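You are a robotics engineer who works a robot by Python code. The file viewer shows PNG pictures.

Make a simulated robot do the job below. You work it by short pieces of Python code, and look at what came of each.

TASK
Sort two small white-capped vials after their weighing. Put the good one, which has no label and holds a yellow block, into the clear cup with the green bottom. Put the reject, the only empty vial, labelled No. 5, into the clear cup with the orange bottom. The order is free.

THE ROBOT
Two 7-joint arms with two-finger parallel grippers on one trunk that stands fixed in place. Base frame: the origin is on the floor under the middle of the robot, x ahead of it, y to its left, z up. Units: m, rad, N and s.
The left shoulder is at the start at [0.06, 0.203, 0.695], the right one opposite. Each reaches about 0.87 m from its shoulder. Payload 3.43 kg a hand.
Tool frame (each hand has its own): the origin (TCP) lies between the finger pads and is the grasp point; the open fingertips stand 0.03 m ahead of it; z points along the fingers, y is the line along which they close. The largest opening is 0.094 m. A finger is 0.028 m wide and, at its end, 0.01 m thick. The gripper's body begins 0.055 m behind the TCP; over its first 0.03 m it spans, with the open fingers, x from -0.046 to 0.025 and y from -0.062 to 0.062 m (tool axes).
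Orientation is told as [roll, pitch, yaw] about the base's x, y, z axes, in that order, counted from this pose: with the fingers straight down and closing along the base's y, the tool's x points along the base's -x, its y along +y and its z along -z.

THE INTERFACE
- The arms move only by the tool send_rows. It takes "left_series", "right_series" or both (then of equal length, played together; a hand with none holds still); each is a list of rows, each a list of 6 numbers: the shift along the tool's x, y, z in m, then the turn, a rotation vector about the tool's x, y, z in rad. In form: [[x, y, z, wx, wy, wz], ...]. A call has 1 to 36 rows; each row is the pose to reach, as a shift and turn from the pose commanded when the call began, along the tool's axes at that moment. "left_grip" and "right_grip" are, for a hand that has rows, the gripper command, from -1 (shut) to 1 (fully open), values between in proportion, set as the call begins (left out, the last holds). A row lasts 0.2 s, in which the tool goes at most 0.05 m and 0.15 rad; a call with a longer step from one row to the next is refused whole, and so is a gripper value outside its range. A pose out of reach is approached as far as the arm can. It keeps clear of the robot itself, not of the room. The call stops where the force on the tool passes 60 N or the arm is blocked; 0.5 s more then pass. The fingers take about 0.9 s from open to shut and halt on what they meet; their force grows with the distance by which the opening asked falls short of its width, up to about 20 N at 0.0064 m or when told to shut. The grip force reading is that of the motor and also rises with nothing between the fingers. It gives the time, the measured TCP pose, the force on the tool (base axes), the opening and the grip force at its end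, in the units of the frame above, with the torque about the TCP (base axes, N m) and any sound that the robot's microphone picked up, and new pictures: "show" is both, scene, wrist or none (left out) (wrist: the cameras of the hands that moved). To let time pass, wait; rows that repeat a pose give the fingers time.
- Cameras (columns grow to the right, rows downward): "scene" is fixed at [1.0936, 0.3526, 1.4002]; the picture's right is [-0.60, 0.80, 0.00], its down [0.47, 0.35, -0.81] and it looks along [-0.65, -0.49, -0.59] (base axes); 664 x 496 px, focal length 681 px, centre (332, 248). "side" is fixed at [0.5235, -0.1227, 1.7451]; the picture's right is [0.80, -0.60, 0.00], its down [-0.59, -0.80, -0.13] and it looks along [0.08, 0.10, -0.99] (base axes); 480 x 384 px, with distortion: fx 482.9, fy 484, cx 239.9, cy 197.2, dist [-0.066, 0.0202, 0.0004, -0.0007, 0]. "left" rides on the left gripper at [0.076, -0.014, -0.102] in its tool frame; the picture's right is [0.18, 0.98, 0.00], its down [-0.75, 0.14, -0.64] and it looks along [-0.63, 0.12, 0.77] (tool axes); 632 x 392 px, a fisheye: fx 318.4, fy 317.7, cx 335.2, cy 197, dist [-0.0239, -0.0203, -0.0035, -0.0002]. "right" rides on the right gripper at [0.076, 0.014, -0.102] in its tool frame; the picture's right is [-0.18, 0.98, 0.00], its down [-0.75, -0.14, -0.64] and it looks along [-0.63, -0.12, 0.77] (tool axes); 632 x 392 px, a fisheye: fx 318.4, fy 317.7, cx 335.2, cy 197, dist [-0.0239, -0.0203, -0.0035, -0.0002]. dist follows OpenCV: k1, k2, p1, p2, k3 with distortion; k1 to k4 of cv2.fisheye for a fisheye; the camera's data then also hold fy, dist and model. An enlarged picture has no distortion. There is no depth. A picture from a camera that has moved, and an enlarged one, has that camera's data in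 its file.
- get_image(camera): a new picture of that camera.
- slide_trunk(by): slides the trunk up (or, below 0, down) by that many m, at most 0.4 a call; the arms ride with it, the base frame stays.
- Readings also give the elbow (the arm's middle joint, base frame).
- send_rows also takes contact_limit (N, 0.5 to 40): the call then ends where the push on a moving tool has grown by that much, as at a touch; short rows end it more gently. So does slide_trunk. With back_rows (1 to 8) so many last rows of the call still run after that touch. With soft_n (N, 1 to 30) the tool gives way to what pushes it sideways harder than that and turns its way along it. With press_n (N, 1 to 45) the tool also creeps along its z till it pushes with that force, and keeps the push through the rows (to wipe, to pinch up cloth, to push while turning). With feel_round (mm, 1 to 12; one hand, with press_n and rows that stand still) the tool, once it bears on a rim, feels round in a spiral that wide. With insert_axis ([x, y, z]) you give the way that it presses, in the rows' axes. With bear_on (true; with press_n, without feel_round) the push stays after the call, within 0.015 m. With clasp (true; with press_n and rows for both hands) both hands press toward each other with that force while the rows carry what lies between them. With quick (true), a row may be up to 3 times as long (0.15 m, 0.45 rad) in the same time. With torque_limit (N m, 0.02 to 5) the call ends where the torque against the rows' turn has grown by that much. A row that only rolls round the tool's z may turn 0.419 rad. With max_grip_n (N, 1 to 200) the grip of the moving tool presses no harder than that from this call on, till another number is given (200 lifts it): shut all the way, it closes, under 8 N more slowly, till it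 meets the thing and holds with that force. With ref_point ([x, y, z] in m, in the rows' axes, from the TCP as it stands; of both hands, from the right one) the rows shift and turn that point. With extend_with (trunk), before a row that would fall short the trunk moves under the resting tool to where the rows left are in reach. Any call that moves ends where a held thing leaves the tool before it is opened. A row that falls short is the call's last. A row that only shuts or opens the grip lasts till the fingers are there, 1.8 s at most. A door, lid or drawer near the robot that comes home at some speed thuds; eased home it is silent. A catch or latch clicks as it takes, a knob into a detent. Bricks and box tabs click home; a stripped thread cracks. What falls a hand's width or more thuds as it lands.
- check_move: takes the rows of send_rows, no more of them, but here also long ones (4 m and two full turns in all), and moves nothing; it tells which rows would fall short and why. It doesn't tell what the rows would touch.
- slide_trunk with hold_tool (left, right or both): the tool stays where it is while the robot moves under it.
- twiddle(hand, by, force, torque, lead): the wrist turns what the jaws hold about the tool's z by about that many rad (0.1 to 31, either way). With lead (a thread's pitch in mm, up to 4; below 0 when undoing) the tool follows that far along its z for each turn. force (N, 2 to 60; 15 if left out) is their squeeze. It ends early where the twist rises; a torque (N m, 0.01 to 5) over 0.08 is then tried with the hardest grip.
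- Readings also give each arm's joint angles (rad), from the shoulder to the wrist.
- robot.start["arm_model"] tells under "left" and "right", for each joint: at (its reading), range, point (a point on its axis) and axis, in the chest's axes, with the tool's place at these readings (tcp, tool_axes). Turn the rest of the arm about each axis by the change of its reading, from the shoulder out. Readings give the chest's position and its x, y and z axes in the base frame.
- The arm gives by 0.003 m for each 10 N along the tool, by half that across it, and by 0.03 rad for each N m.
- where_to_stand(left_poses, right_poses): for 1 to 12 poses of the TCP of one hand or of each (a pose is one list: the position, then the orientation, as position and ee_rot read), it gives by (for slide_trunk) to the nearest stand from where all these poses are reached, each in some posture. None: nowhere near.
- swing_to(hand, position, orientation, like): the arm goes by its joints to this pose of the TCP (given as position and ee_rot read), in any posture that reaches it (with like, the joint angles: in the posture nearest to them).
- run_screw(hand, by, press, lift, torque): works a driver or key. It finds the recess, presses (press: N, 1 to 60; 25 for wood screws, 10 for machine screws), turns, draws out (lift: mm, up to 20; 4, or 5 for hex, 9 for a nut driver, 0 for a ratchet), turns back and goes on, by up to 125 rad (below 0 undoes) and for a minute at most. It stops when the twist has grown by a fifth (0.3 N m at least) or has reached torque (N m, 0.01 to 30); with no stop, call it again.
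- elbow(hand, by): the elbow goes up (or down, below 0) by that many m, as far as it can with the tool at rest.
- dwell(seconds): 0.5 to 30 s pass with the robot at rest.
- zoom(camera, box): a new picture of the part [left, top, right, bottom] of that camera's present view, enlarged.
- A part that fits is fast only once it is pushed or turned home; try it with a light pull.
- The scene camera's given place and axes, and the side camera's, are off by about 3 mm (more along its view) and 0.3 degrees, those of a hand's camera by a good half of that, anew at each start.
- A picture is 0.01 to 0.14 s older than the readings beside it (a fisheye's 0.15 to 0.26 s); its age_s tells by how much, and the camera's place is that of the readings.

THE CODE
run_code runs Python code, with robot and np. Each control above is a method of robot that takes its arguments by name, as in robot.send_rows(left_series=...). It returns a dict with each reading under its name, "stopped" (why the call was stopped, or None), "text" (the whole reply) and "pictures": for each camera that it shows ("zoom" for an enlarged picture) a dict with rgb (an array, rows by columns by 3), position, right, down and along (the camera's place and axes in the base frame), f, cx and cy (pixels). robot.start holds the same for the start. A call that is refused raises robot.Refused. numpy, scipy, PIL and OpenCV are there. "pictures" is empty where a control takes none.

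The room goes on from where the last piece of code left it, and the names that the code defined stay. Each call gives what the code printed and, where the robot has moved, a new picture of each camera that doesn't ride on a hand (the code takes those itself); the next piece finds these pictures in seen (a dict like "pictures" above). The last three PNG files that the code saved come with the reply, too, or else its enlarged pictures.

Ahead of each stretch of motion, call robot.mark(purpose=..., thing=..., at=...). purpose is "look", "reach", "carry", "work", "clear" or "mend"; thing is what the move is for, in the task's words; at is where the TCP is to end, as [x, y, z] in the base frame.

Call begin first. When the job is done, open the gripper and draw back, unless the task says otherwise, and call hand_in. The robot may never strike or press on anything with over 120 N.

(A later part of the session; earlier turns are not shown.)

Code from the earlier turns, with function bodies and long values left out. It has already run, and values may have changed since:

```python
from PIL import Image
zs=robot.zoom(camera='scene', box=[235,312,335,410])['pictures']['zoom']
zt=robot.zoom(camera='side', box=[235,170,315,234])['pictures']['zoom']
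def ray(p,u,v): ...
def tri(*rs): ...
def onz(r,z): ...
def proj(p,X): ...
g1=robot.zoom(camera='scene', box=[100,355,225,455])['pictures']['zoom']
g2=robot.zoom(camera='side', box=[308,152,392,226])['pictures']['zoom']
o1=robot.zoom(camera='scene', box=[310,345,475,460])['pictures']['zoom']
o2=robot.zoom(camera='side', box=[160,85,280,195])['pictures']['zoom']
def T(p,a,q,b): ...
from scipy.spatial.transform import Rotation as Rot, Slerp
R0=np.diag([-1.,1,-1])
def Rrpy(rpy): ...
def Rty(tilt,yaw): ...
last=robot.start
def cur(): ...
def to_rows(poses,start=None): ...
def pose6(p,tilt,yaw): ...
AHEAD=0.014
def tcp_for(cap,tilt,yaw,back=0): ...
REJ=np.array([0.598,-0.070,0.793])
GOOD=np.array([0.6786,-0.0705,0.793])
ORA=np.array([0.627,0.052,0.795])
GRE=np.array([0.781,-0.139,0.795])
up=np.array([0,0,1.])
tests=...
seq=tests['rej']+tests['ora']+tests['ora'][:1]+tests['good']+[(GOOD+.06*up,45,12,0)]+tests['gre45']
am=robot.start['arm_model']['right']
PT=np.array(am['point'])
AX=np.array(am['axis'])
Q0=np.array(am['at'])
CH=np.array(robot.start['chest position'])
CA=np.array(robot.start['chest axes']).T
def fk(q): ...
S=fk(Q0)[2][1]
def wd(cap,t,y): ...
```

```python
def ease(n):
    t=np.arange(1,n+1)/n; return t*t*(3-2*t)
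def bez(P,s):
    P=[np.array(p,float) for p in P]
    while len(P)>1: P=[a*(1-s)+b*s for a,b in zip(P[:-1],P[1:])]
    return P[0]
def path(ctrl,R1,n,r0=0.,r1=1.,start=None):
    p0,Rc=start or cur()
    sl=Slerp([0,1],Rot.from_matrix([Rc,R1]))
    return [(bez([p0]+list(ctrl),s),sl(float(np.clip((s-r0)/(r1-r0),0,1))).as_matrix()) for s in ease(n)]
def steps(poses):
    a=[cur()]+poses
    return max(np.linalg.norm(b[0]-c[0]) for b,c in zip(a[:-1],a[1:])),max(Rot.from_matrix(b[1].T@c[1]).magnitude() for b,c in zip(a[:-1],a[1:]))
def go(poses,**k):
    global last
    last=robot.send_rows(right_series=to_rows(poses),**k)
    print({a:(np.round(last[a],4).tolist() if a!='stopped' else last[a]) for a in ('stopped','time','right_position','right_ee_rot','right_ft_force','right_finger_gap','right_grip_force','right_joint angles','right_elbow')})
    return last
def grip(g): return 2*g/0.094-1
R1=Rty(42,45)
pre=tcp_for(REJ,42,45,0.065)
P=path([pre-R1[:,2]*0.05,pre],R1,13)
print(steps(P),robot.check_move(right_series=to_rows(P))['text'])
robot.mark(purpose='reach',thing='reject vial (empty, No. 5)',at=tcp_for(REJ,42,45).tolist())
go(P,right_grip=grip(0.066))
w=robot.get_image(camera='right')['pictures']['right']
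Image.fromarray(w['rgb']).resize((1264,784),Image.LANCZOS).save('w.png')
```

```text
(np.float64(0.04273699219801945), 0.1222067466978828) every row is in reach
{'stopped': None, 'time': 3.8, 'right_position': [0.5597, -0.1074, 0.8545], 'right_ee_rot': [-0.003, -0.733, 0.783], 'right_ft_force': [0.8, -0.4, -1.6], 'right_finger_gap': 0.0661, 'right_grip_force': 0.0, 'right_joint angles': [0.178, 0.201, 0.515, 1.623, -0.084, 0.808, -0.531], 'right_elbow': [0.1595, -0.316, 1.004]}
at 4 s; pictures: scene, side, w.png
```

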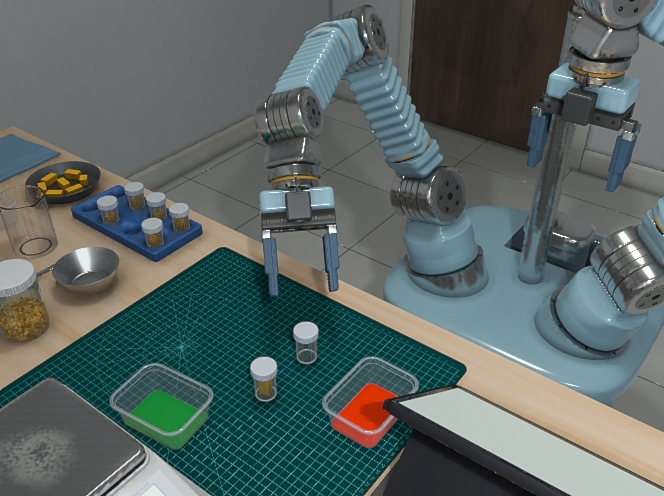

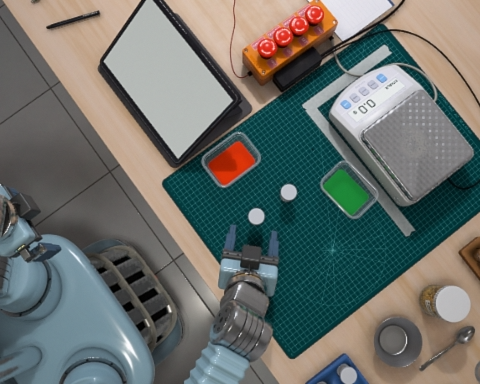

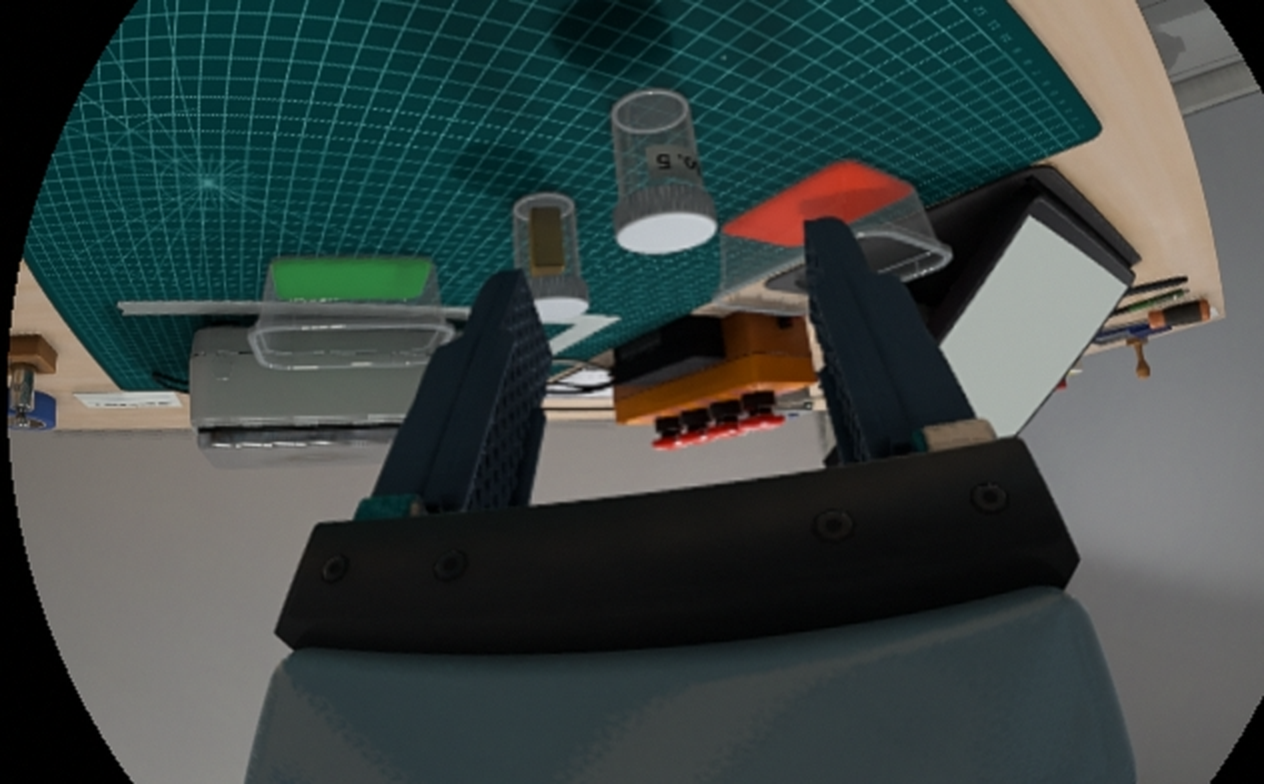

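```python
import cv2
def fray(p,u,v):
    K=np.array([[p['f'],0,p['cx']],[0,p['fy'],p['cy']],[0,0,1.]])
    x,y=cv2.fisheye.undistortPoints(np.array([[[u,v]]],float),K,np.array(p['dist'],float)).ravel()
    d=p['along']+x*p['right']+y*p['down'];return np.array(p['position']),d/np.linalg.norm(d)
def fproj(p,X):
    d=np.atleast_2d(X)-p['position'];c=np.c_[d@p['right'],d@p['down'],d@p['along']]
    r=np.hypot(c[:,0],c[:,1]);th=np.arctan2(r,c[:,2]);k=p['dist']
    td=th*(1+k[0]*th**2+k[1]*th**4+k[2]*th**6+k[3]*th**8)
    return np.c_[p['cx']+p['f']*td*c[:,0]/r,p['cy']+p['fy']*td*c[:,1]/r]
w1=w
wz=robot.zoom(camera='right',box=[240,30,380,170])['pictures']['zoom']
print({a:b for a,b in wz.items() if a!='rgb'},wz['rgb'].shape)
Image.fromarray(wz['rgb']).resize((wz['rgb'].shape[1]*2,wz['rgb'].shape[0]*2),Image.LANCZOS).save('wz.png')
for nm,t,b,rs,rt in (('rej',(665,232),(651,111),(875,183),(256,555)),):
    rw=fray(w,t[0]/2,t[1]/2)
    print(nm,tri(rw,ray(zt,rt[0]/2,rt[1]/2)),tri(rw,ray(zs,rs[0]/2,rs[1]/2)))
    print(onz(rw,0.798),onz(fray(w,b[0]/2,b[1]/2),0.75))
print('speck',tri(fray(w,724/2,57/2),ray(zt,71/2,687/2)),tri(fray(w,724/2,57/2),ray(zs,1071/2,321/2)))
hz=robot.zoom(camera='side', box=[210,195,300,267])['pictures']['zoom']
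Image.fromarray(hz['rgb']).resize((960,768),Image.LANCZOS).save('hz.png')
hs=robot.zoom(camera='scene', box=[240,250,370,370])['pictures']['zoom']
Image.fromarray(hs['rgb']).resize((1328,992),Image.LANCZOS).save('hs.png')
```

```text
{'position': array([ 0.4598, -0.1864,  0.8801]), 'right': array([-0.597 ,  0.7932,  0.1201]), 'down': array([ 0.1901, -0.0056,  0.9817]), 'along': array([ 0.7794,  0.6089, -0.1475]), 'f': 1203.9, 'cx': 429.6, 'cy': 734.6, 'age_s': 0.176} (632, 632, 3)
rej (array([ 0.59947657, -0.07303173,  0.80353016]), [np.float64(0.0010211358409171496), np.float64(0.0010211358409170225)]) (array([ 0.60027443, -0.06691124,  0.80156521]), [np.float64(0.0032029991369315718), np.float64(0.0032029991369316147)])
[ 0.60884159 -0.0640209   0.798     ] [ 0.60750162 -0.0641915   0.75      ]
speck (array([ 0.56426708, -0.07007485,  0.75762374]), [np.float64(0.000879653195291973), np.float64(0.0008796531952920139)]) (array([ 0.56567255, -0.06243763,  0.75295708]), [np.float64(0.0031681406894726945), np.float64(0.0031681406894727994)])
at 4 s; pictures: wz.png, hz.png, hs.png
```

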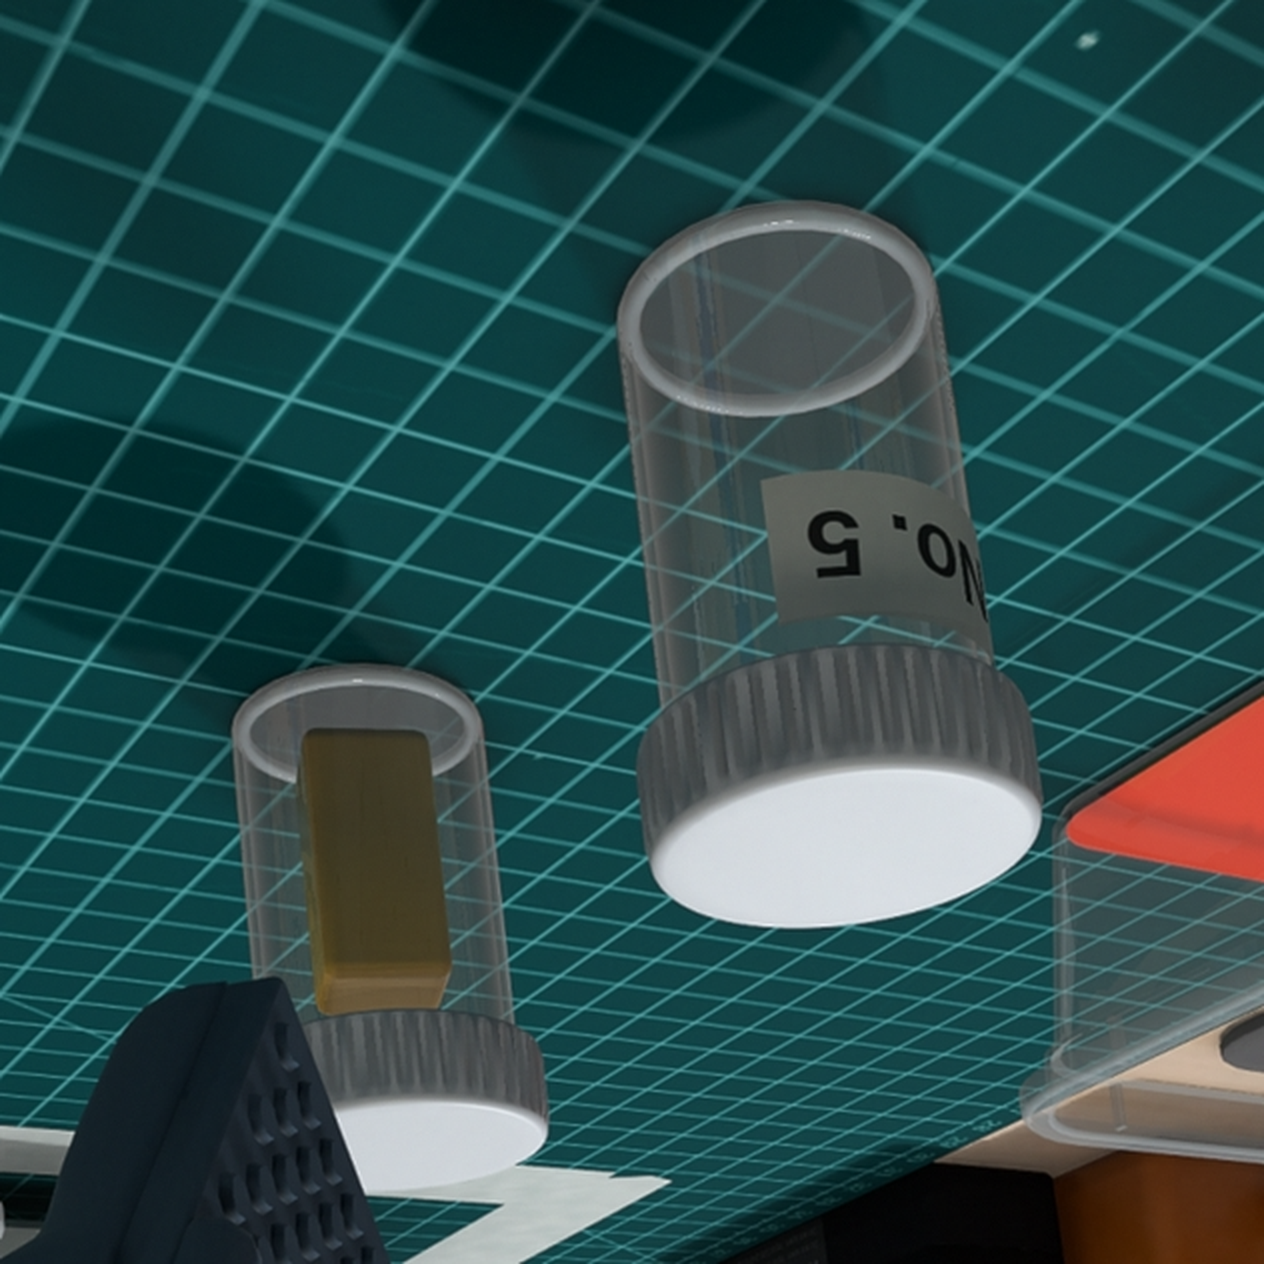

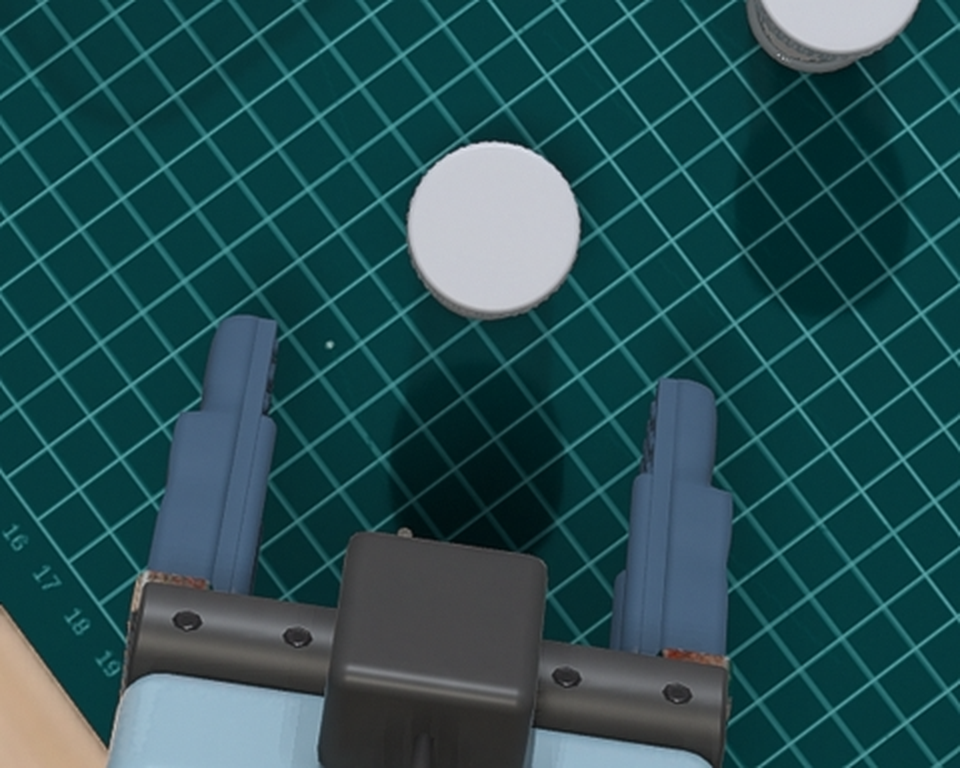

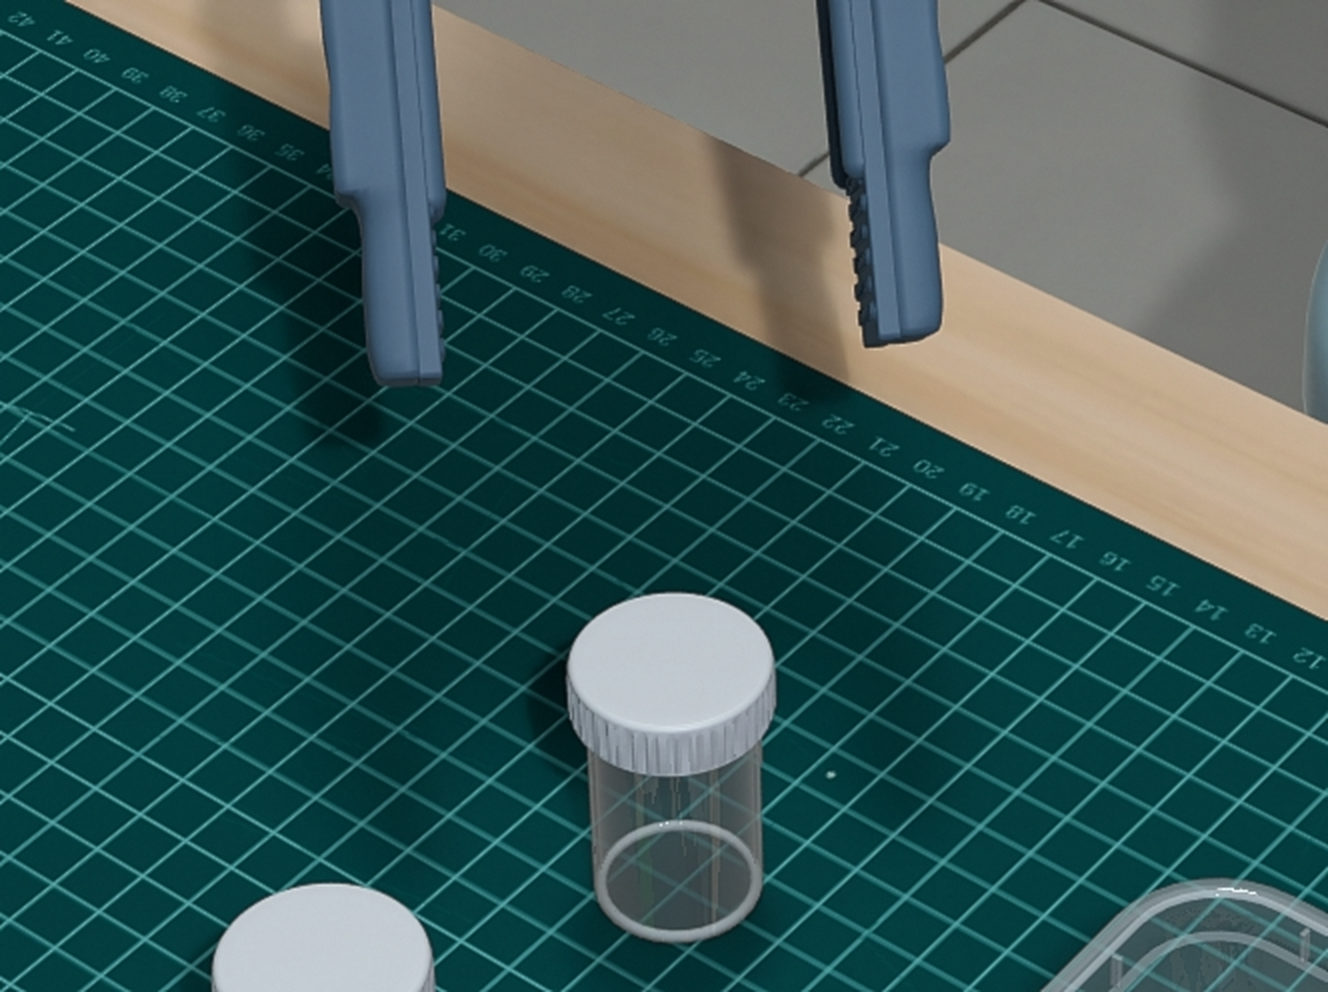

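```python
from scipy import ndimage as ndi
from scipy.optimize import least_squares
def capfit(p,seed,thr=170,zs_=(0.798,0.802,0.806)):
    g=p['rgb'].astype(float).min(2);lab,_=ndi.label(g>thr);m=ndi.binary_fill_holes(lab==lab[int(seed[1]),int(seed[0])])
    c=max(cv2.findContours(m.astype(np.uint8),cv2.RETR_EXTERNAL,cv2.CHAIN_APPROX_NONE)[0],key=len)[:,0]+0.5
    for z in zs_:
        X=np.array([onz(ray(p,u,v),z)[:2] for u,v in c])
        s=least_squares(lambda a:np.linalg.norm(X-a[:2],axis=1)-a[2],np.r_[X.mean(0),0.015],loss='soft_l1',f_scale=3e-4)
        print(z,np.round(s.x,4),np.round(np.std(s.fun),5))
print('wrist');capfit(wz,(420,425),150)
print('side');capfit(zt,(128,277),140)
# mat height from the grid pitch in the hand picture
def gridpitch(p,z,cx,cy,half=0.03,res=0.0002):
    a=np.arange(-half,half,res);X,Y=np.meshgrid(cx+a,cy+a,indexing='ij')
    uv=fproj(p,np.c_[X.ravel(),Y.ravel(),np.full(X.size,z)])-0.5
    I=ndi.map_coordinates(p['rgb'][:,:,1].astype(float),[uv[:,1],uv[:,0]],order=1).reshape(X.shape)
    I=I-ndi.gaussian_filter(I,15);I*=np.outer(np.hanning(len(a)),np.hanning(len(a)))
    out=[]
    for ang0 in (0,np.pi/2):
        best=max((abs((I*np.exp(2j*np.pi*(X*np.cos(an)+Y*np.sin(an))/pp)).sum()),pp,an) for pp in np.arange(0.0094,0.011,0.00004) for an in ang0+np.radians(np.arange(-4,4.1,0.5)))
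        out.append((round(best[1],5),round(np.degrees(best[2]),1)))
    return out
print(gridpitch(w,0.75,0.60,-0.135,res=0.0004))
p,Rc=cur()
fl=tri(ray(hz,276/2,320/2),ray(hs,863/2,345/2));fr=tri(ray(hz,660/2,379/2),ray(hs,442/2,383/2))
print(Rc.T@(fl[0]-p),fl[1],Rc.T@(fr[0]-p),fr[1])
for nm,pp,a,b in (('side',hz,(276,320),(660,379)),('scene',hs,(863,345),(442,383))):
    print(nm,[2*proj(pp,p+Rc@np.array([-0.006,s*0.033,0.03])) for s in (1,-1)],a,b)
```

```text
wrist
0.798 [ 0.6105 -0.0618  0.0163] 0.00016
0.802 [ 0.6031 -0.0679  0.0155] 0.00015
0.806 [ 0.5958 -0.0739  0.0147] 0.00014
side
0.798 [ 0.6006 -0.0735  0.0156] 0.0001
0.802 [ 0.6003 -0.0737  0.0155] 0.0001
0.806 [ 0.6    -0.0739  0.0155] 9e-05
[(np.float64(0.01044), np.float64(0.0)), (np.float64(0.01024), np.float64(90.0))]
[-0.00874537  0.03463279  0.03132177] [np.float64(0.0028695778063440795), np.float64(0.0028695778063440518)] [-0.00836079 -0.03264768  0.03150501] [np.float64(0.004210852842556667), np.float64(0.004210852842556597)]
side [array([267.09793468, 334.22326914]), array([636.3742384 , 390.02215716])] (276, 320) (660, 379)
scene [array([831.9747796 , 338.98336184]), array([411.44127752, 374.11768085])] (863, 345) (442, 383)
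at 4 s; pictures: none, as the robot has not moved
```

```python
AHEAD=0.012
REJ=np.array([0.600,-0.0705,0.798])
tg=tcp_for(REJ,42,45)
robot.mark(purpose='reach',thing='reject vial (empty, No. 5)',at=tg.tolist())
go(path([tg],R1,5))
go([cur()],right_grip=-1,max_grip_n=12)
w=robot.get_image(camera='right')['pictures']['right']
Image.fromarray(w['rgb']).resize((1264,784),Image.LANCZOS).save('w.png')
hs=robot.zoom(camera='scene', box=[240,270,370,390])['pictures']['zoom']
Image.fromarray(hs['rgb']).save('hs.png')
hz=robot.zoom(camera='side', box=[210,180,300,252])['pictures']['zoom']
Image.fromarray(hz['rgb']).resize((960,768),Image.LANCZOS).save('hz.png')
```

```text
{'stopped': None, 'time': 5.3, 'right_position': [0.5923, -0.0766, 0.8045], 'right_ee_rot': [0.0, -0.731, 0.79], 'right_ft_force': [0.3, 0.0, 1.0], 'right_finger_gap': 0.0661, 'right_grip_force': 0.3, 'right_joint angles': [0.106, 0.346, 0.482, 1.609, -0.185, 0.695, -0.466], 'right_elbow': [0.2057, -0.3091, 0.9872]}
{'stopped': None, 'time': 7.0, 'right_position': [0.592, -0.0766, 0.8047], 'right_ee_rot': [0.004, -0.732, 0.787], 'right_ft_force': [-0.5, -1.0, -0.7], 'right_finger_gap': 0.0309, 'right_grip_force': 11.8, 'right_joint angles': [0.11, 0.344, 0.483, 1.611, -0.178, 0.693, -0.469], 'right_elbow': [0.2066, -0.3082, 0.9872]}
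at 7 s; pictures: scene, side, w.png, hs.png, hz.png
```

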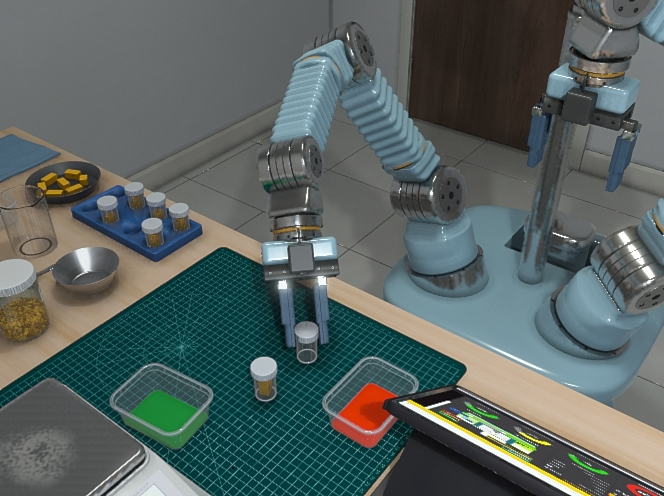

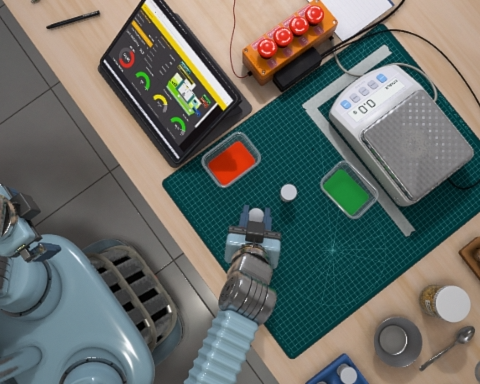

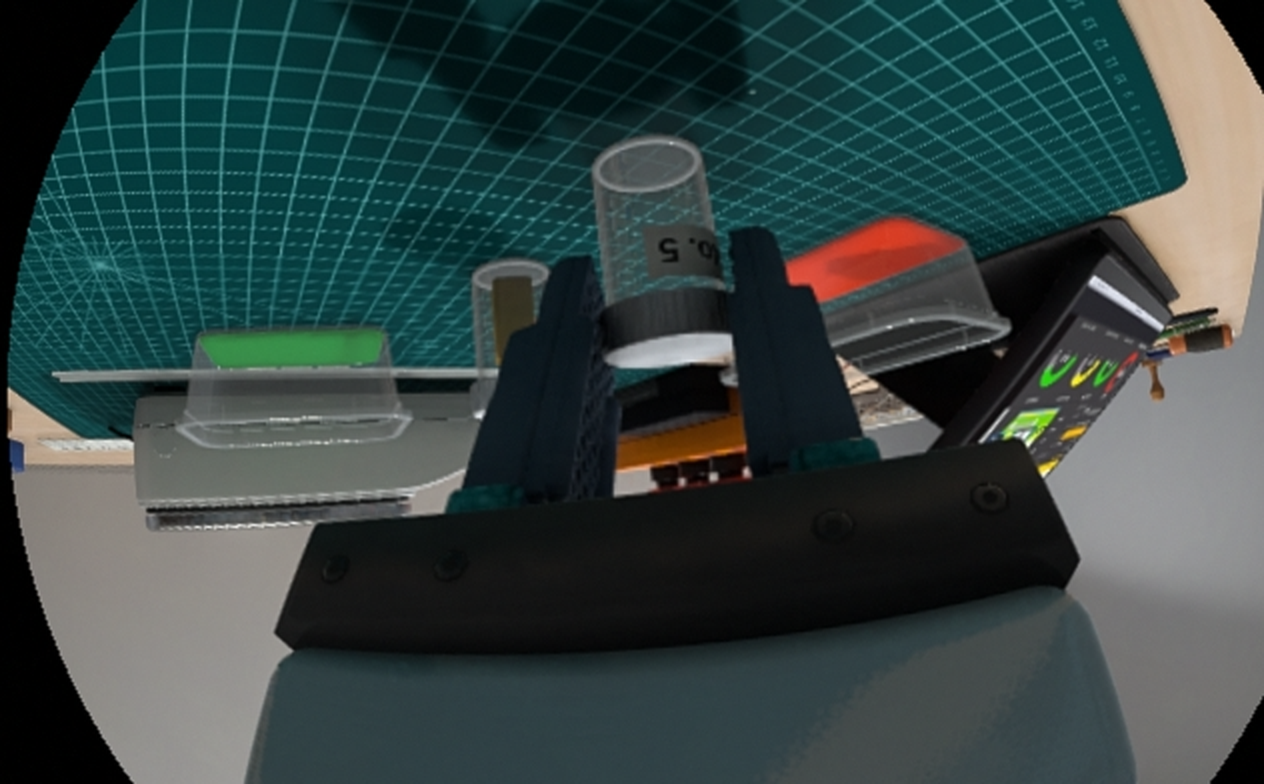

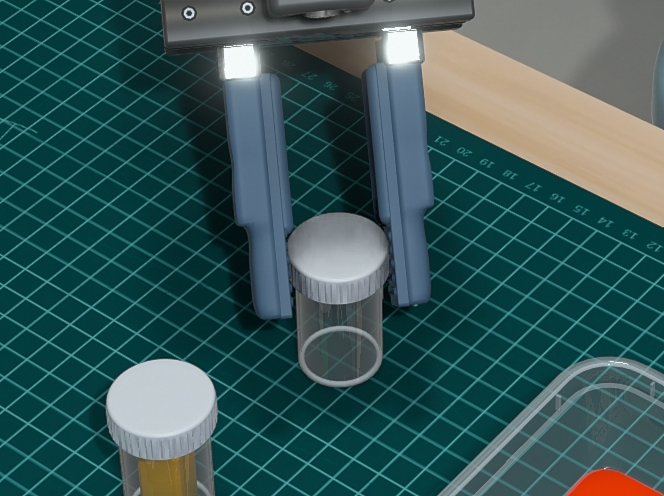

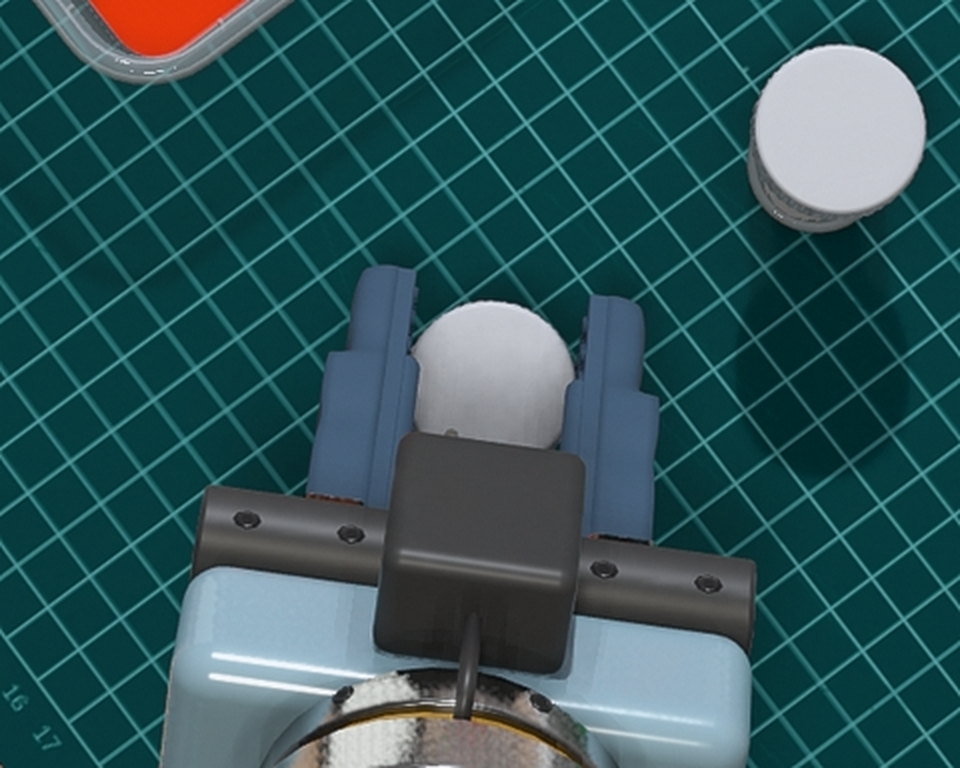

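```python
from PIL import ImageDraw
w2=w
print('speck',tri(fray(w1,724/2,57/2),fray(w2,752/2,92/2)))
print('rej base',tri(fray(w1,651/2,111/2),fray(w2,648/2,165/2)))
print('good base',tri(fray(w1,544/2,206/2),fray(w2,512/2,274/2)))
def rrect(c,L,W,r,ang,z):
    pts=[]
    for k,(sx,sy) in enumerate(((1,1),(-1,1),(-1,-1),(1,-1))):
        for a in np.linspace(k*np.pi/2,(k+1)*np.pi/2,8): pts.append([sx*(L/2-r)+r*np.cos(a),sy*(W/2-r)+r*np.sin(a)])
    pts=np.array(pts+pts[:1]);pts=np.concatenate([np.linspace(a,b,5) for a,b in zip(pts[:-1],pts[1:])])
    a=np.radians(ang);M=np.array([[np.cos(a),-np.sin(a)],[np.sin(a),np.cos(a)]])
    return np.c_[pts@M.T+c,np.full(len(pts),z)]
def overlay(p,curves,name,s=3,crop=None):
    im=Image.fromarray(p['rgb']).resize((632*s,392*s),Image.LANCZOS);d=ImageDraw.Draw(im)
    for C in curves: d.line([tuple(x) for x in fproj(p,C)*s],fill=(255,255,0),width=1)
    (im.crop([c*s for c in crop]) if crop else im).save(name)
cups=[rrect([0.629,0.0525],0.109,0.082,0.018,0,0.7935),rrect([0.629,0.0525],0.087,0.06,0.01,0,0.7555),
      rrect([0.783,-0.1395],0.109,0.082,0.018,96.7,0.7935),rrect([0.783,-0.1395],0.087,0.06,0.01,96.7,0.7555)]
overlay(w1,cups,'a.png',crop=[100,50,520,230]);overlay(w2,cups,'b.png',crop=[80,70,520,250])
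```

```text
speck (array([ 0.57710729, -0.05412688,  0.74152192]), [np.float64(0.00012808771215177967), np.float64(0.00012808771215185534)])
rej base (array([ 0.61037523, -0.06192356,  0.74751005]), [np.float64(8.466866279351136e-05), np.float64(8.466866279370762e-05)])
good base (array([ 0.69118784, -0.06472235,  0.74933799]), [np.float64(0.0003696102185688844), np.float64(0.0003696102185689605)])
at 7 s; pictures: a.png, b.png
```

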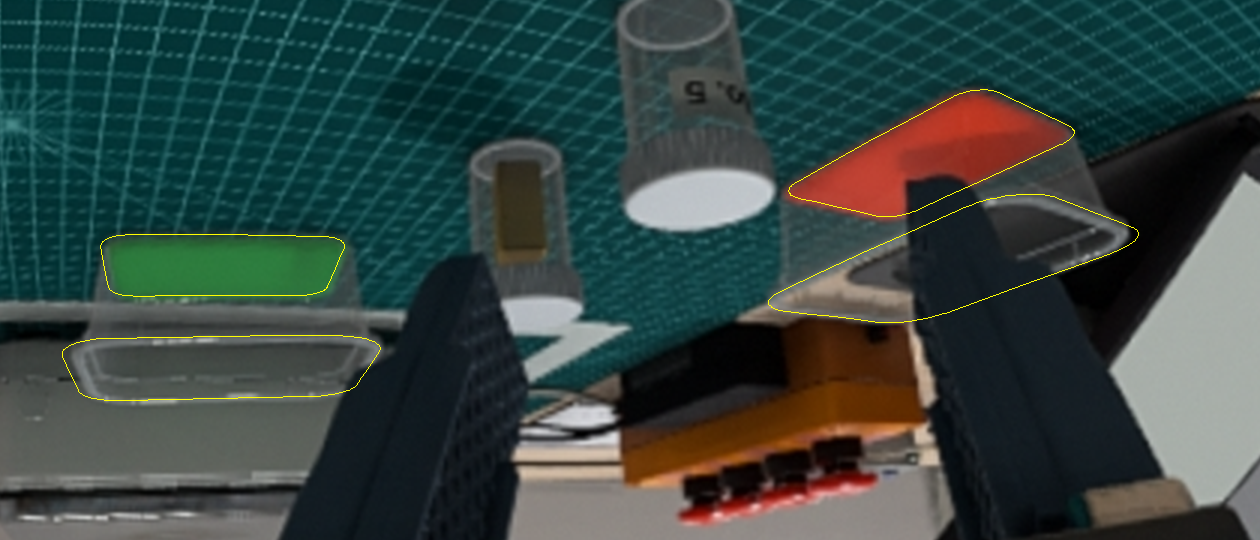

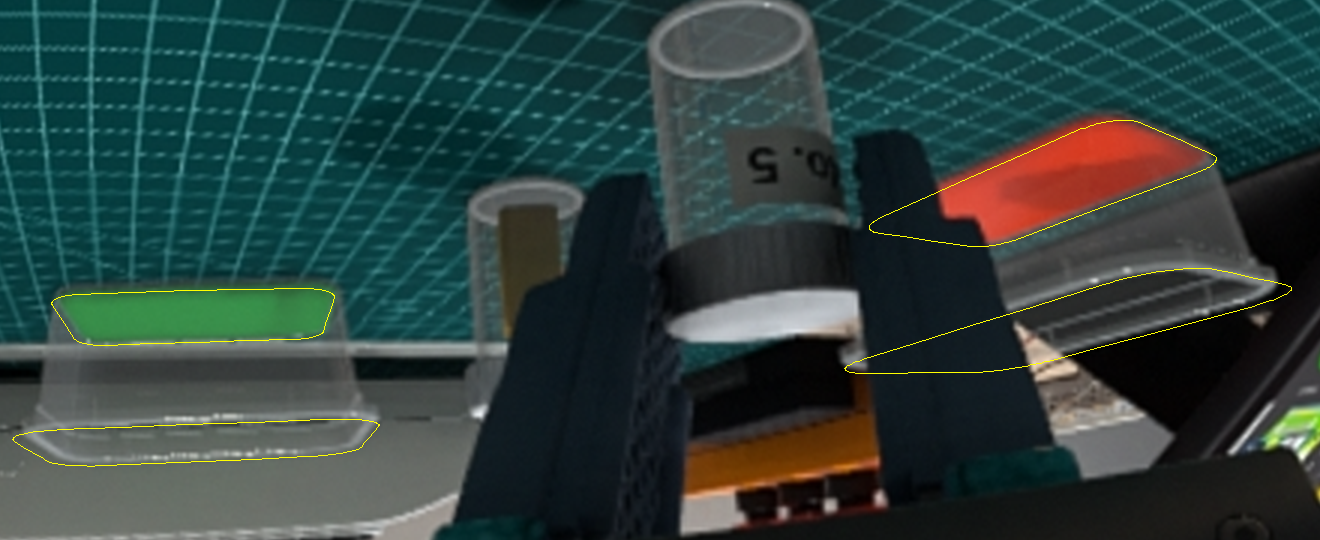

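```python
def ss(s,a,b):
    t=np.clip((s-a)/(b-a),0,1);return t*t*(3-2*t)
def carry(c0,c1,R2,lift,hover,n,h=(0.15,0.72),u=(0,0.4),d=(0.62,1.0)):
    p0,Rc=cur();off=Rc.T@(c0-p0);sl=Slerp([0,1],Rot.from_matrix([Rc,R2]));out=[];cs=[]
    for s in np.arange(1,n+1)/n:
        k=ss(s,*h);c=c0+(c1-c0)*k;c[2]=c0[2]+lift*ss(s,*u)-(c0[2]+lift-c1[2]-hover)*ss(s,*d)
        R=sl(float(ss(s,0.08,h[1]+0.05))).as_matrix();out.append((c-R@off,R));cs.append(c)
    return out,np.array(cs),off
ORA=np.array([0.629,0.052,REJ[2]+0.002]);R2=Rty(42,75)
P,cs,off=carry(REJ,ORA,R2,0.062,0.010,17)
print(np.round(cs-[0,0,0.045],3),steps(P))
chk=robot.check_move(right_series=to_rows(P))['text'];print(chk)
assert 'every row' in chk
robot.mark(purpose='carry',thing='reject vial (No. 5) into the cup with the orange bottom',at=(ORA-R2@off).tolist())
r=go(P)
if r['stopped'] is None:
    p,Rc=cur();e=ORA-R2@off-0.004*up
    go([(p+(e-p)*k,R2) for k in (0.3,0.55,0.72,0.86,1.0)],contact_limit=3)
    print(last['text'])
w=robot.get_image(camera='right')['pictures']['right']
Image.fromarray(w['rgb']).resize((1264,784),Image.LANCZOS).save('w.png')
hs=robot.zoom(camera='scene', box=[305,330,445,455])['pictures']['zoom']
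Image.fromarray(hs['rgb']).save('hs.png')
hz=robot.zoom(camera='side', box=[185,120,285,200])['pictures']['zoom']
Image.fromarray(hz['rgb']).resize((960,768),Image.LANCZOS).save('hz.png')
```

```text
[[ 0.6   -0.07   0.757]
 [ 0.6   -0.07   0.766]
 [ 0.6   -0.07   0.779]
 [ 0.602 -0.063  0.792]
 [ 0.605 -0.051  0.804]
 [ 0.608 -0.035  0.813]
 [ 0.613 -0.017  0.815]
 [ 0.617  0.002  0.815]
 [ 0.621  0.02   0.815]
 [ 0.625  0.035  0.815]
 [ 0.628  0.046  0.814]
 [ 0.629  0.052  0.808]
 [ 0.629  0.052  0.799]
 [ 0.629  0.052  0.787]
 [ 0.629  0.052  0.776]
 [ 0.629  0.052  0.768]
 [ 0.629  0.052  0.765]] (np.float64(0.01915292739703971), 0.06610375997632556)
every row is in reach
{'stopped': None, 'time': 10.7, 'right_position': [0.6261, 0.0421, 0.8175], 'right_ee_rot': [-0.001, -0.736, 1.306], 'right_ft_force': [-0.4, 0.4, -0.5], 'right_finger_gap': 0.0309, 'right_grip_force': 11.4, 'right_joint angles': [-0.061, 0.754, 0.609, 1.056, -0.185, 1.091, -0.819], 'right_elbow': [0.3165, -0.2455, 0.9248]}
{'stopped': "stopped in row 5 (right hand): the force on the tool changed by as much as was asked; the commanded pose now lies on the row's line, as far along as the tool got", 'time': 12.3, 'right_position': [0.6251, 0.0425, 0.8074], 'right_ee_rot': [0.0, -0.734, 1.313], 'right_ft_force': [0.0, -0.6, 1.1], 'right_finger_gap': 0.0309, 'right_grip_force': 11.0, 'right_joint angles': [-0.037, 0.761, 0.637, 1.086, -0.204, 1.072, -0.822], 'right_elbow': [0.3132, -0.2521, 0.9202]}
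time: 12.3
left_position: [0.2865, 0.1247, 0.982]
left_ee_rot: [0.001, 0.002, 0.0]
left_ft_force: [0.4, -0.2, -0.7]
left_torque: [-0.01, 0.02, 0.01]
left_finger_gap: 0.0939
left_grip_force: 0.0
left_joint angles: [-0.583, -0.035, 0.229, 1.424, -0.253, 1.998, 0.733]
left_elbow: [0.0744, 0.3044, 1.0261]
right_position: [0.6251, 0.0425, 0.8074]
right_ee_rot: [0.0, -0.734, 1.313]
right_ft_force: [0.0, -0.6, 1.1]
right_torque: [-0.01, -0.01, 0.01]
right_finger_gap: 0.0309
right_grip_force: 11.0
right_joint angles: [-0.037, 0.761, 0.637, 1.086, -0.204, 1.072, -0.822]
right_elbow: [0.3132, -0.2521, 0.9202]
right joints allow a turn about the tool's z of: [4.189, -2.443]
trunk travel left (down, up): [-0.25, 0.0]
chest position: [0.001, 0.0004, 0.6937]
chest axes: [[1.0, 0.0, -0.0022], [0.0, 1.0, -0.0002], [0.0022, 0.0002, 1.0]]
stopped in row 5 (right hand): the force on the tool changed by as much as was asked; the commanded pose now lies on the row's line, as far along as the tool got
at 12 s; pictures: scene, side, w.png, hs.png, hz.png
```

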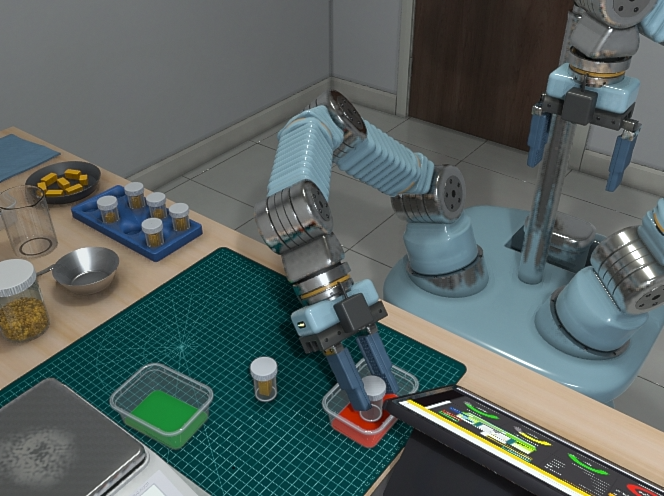

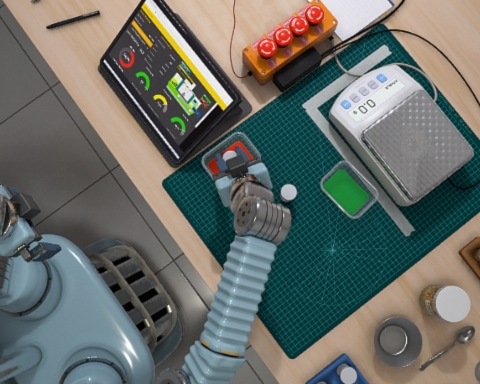

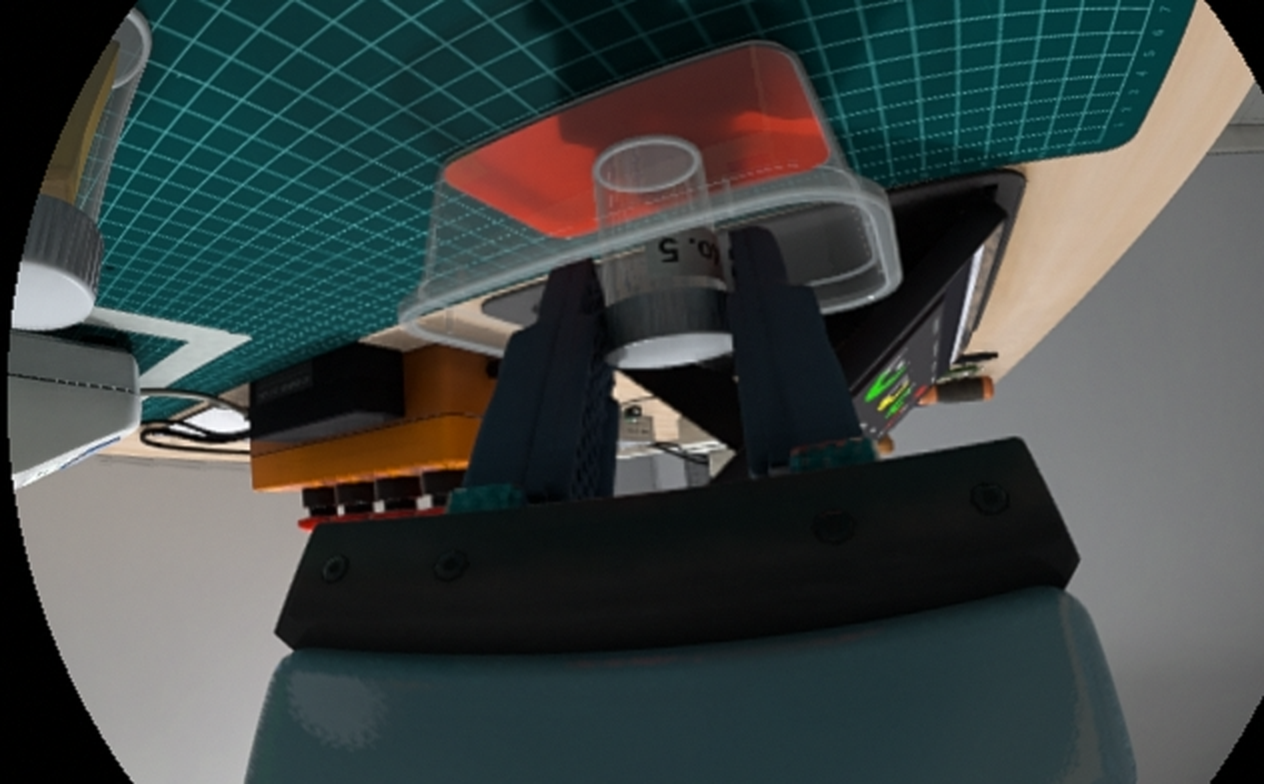

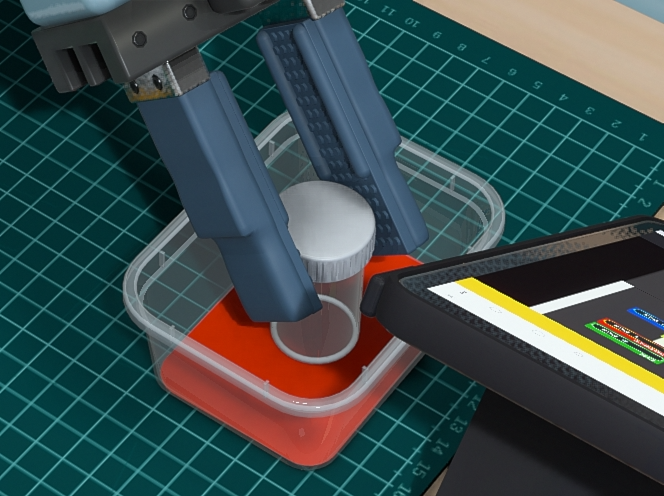

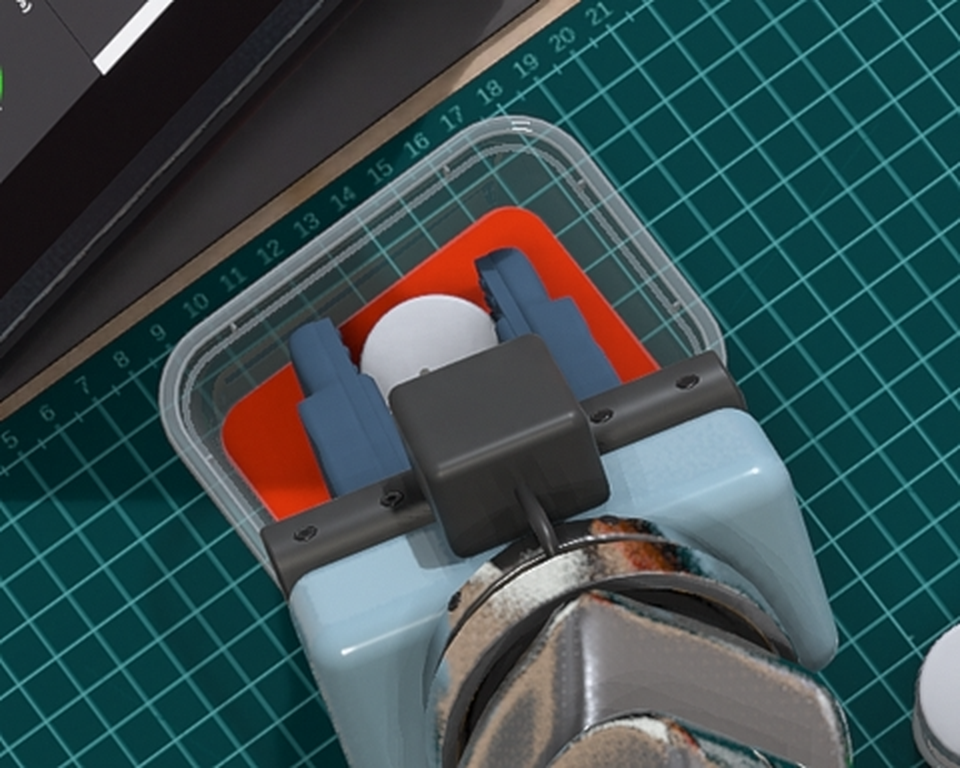

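```python
p,Rc=cur()
out=p-Rc[:,2]*0.045+0.012*up
robot.mark(purpose='clear',thing='reject vial (No. 5)',at=out.tolist())
go([cur()],right_grip=grip(0.050))
GOOD=np.array([0.6807,-0.0707,0.798]);R3=Rty(50,12)
pre=tcp_for(GOOD,50,12,0.055)
P=path([out+0.012*up,out+np.array([0,-0.01,0.025]),pre-R3[:,2]*0.03+0.005*up,pre],R3,16,r0=0.18,r1=1.0)
print(steps(P))
for q,R in P: print(np.round(q,3),np.round(q+R@np.array([0.008,0,0.03]),3),round(np.degrees(np.arctan2(R[1,2],R[0,2]))))
chk=robot.check_move(right_series=to_rows(P))['text'];print(chk)
assert 'every row' in chk and steps(P)[1]<0.15
robot.mark(purpose='reach',thing='good vial (no label, yellow block)',at=tcp_for(GOOD,50,12).tolist())
go(P)
w=robot.get_image(camera='right')['pictures']['right']
Image.fromarray(w['rgb']).resize((1264,784),Image.LANCZOS).save('w.png')
wz=robot.zoom(camera='right',box=[265,50,405,190])['pictures']['zoom']
Image.fromarray(wz['rgb']).save('wz.png')
hz=robot.zoom(camera='side', box=[235,150,335,230])['pictures']['zoom']
Image.fromarray(hz['rgb']).resize((960,768),Image.LANCZOS).save('hz.png')
```

```text
{'stopped': None, 'time': 12.8, 'right_position': [0.6251, 0.0427, 0.8073], 'right_ee_rot': [0.001, -0.734, 1.313], 'right_ft_force': [-1.0, 0.0, -0.5], 'right_finger_gap': 0.0499, 'right_grip_force': 0.0, 'right_joint angles': [-0.037, 0.763, 0.637, 1.086, -0.204, 1.072, -0.822], 'right_elbow': [0.3132, -0.2521, 0.9202]}
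(np.float64(0.01552070713155748), 0.12647850392641838)
[0.625 0.041 0.81 ] [0.628 0.055 0.782] 75
[0.624 0.038 0.817] [0.627 0.052 0.789] 75
[0.623 0.033 0.826] [0.626 0.046 0.799] 75
[0.621 0.026 0.837] [0.625 0.04  0.809] 75
[0.62  0.018 0.847] [0.624 0.031 0.82 ] 71
[0.618 0.007 0.856] [0.625 0.021 0.828] 64
[ 0.617 -0.005  0.862] [0.626 0.008 0.835] 57
[ 0.616 -0.019  0.865] [ 0.627 -0.008  0.838] 50
[ 0.616 -0.035  0.865] [ 0.628 -0.024  0.838] 42
[ 0.617 -0.05   0.863] [ 0.63  -0.041  0.837] 35
[ 0.618 -0.063  0.859] [ 0.633 -0.055  0.833] 29
[ 0.621 -0.073  0.854] [ 0.636 -0.066  0.828] 23
[ 0.624 -0.079  0.849] [ 0.64  -0.073  0.824] 19
[ 0.627 -0.081  0.845] [ 0.644 -0.077  0.82 ] 15
[ 0.63  -0.082  0.842] [ 0.647 -0.078  0.817] 13
[ 0.63  -0.081  0.841] [ 0.648 -0.078  0.816] 12
every row is in reach
{'stopped': None, 'time': 16.3, 'right_position': [0.6314, -0.0815, 0.8427], 'right_ee_rot': [-0.003, -0.871, 0.207], 'right_ft_force': [-0.1, 0.6, 0.5], 'right_finger_gap': 0.0499, 'right_grip_force': 0.1, 'right_joint angles': [-0.386, 0.328, 0.033, 1.611, -0.792, 0.562, 0.595], 'right_elbow': [0.1934, -0.2572, 1.0077]}
at 16 s; pictures: scene, side, w.png, wz.png, hz.png
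```

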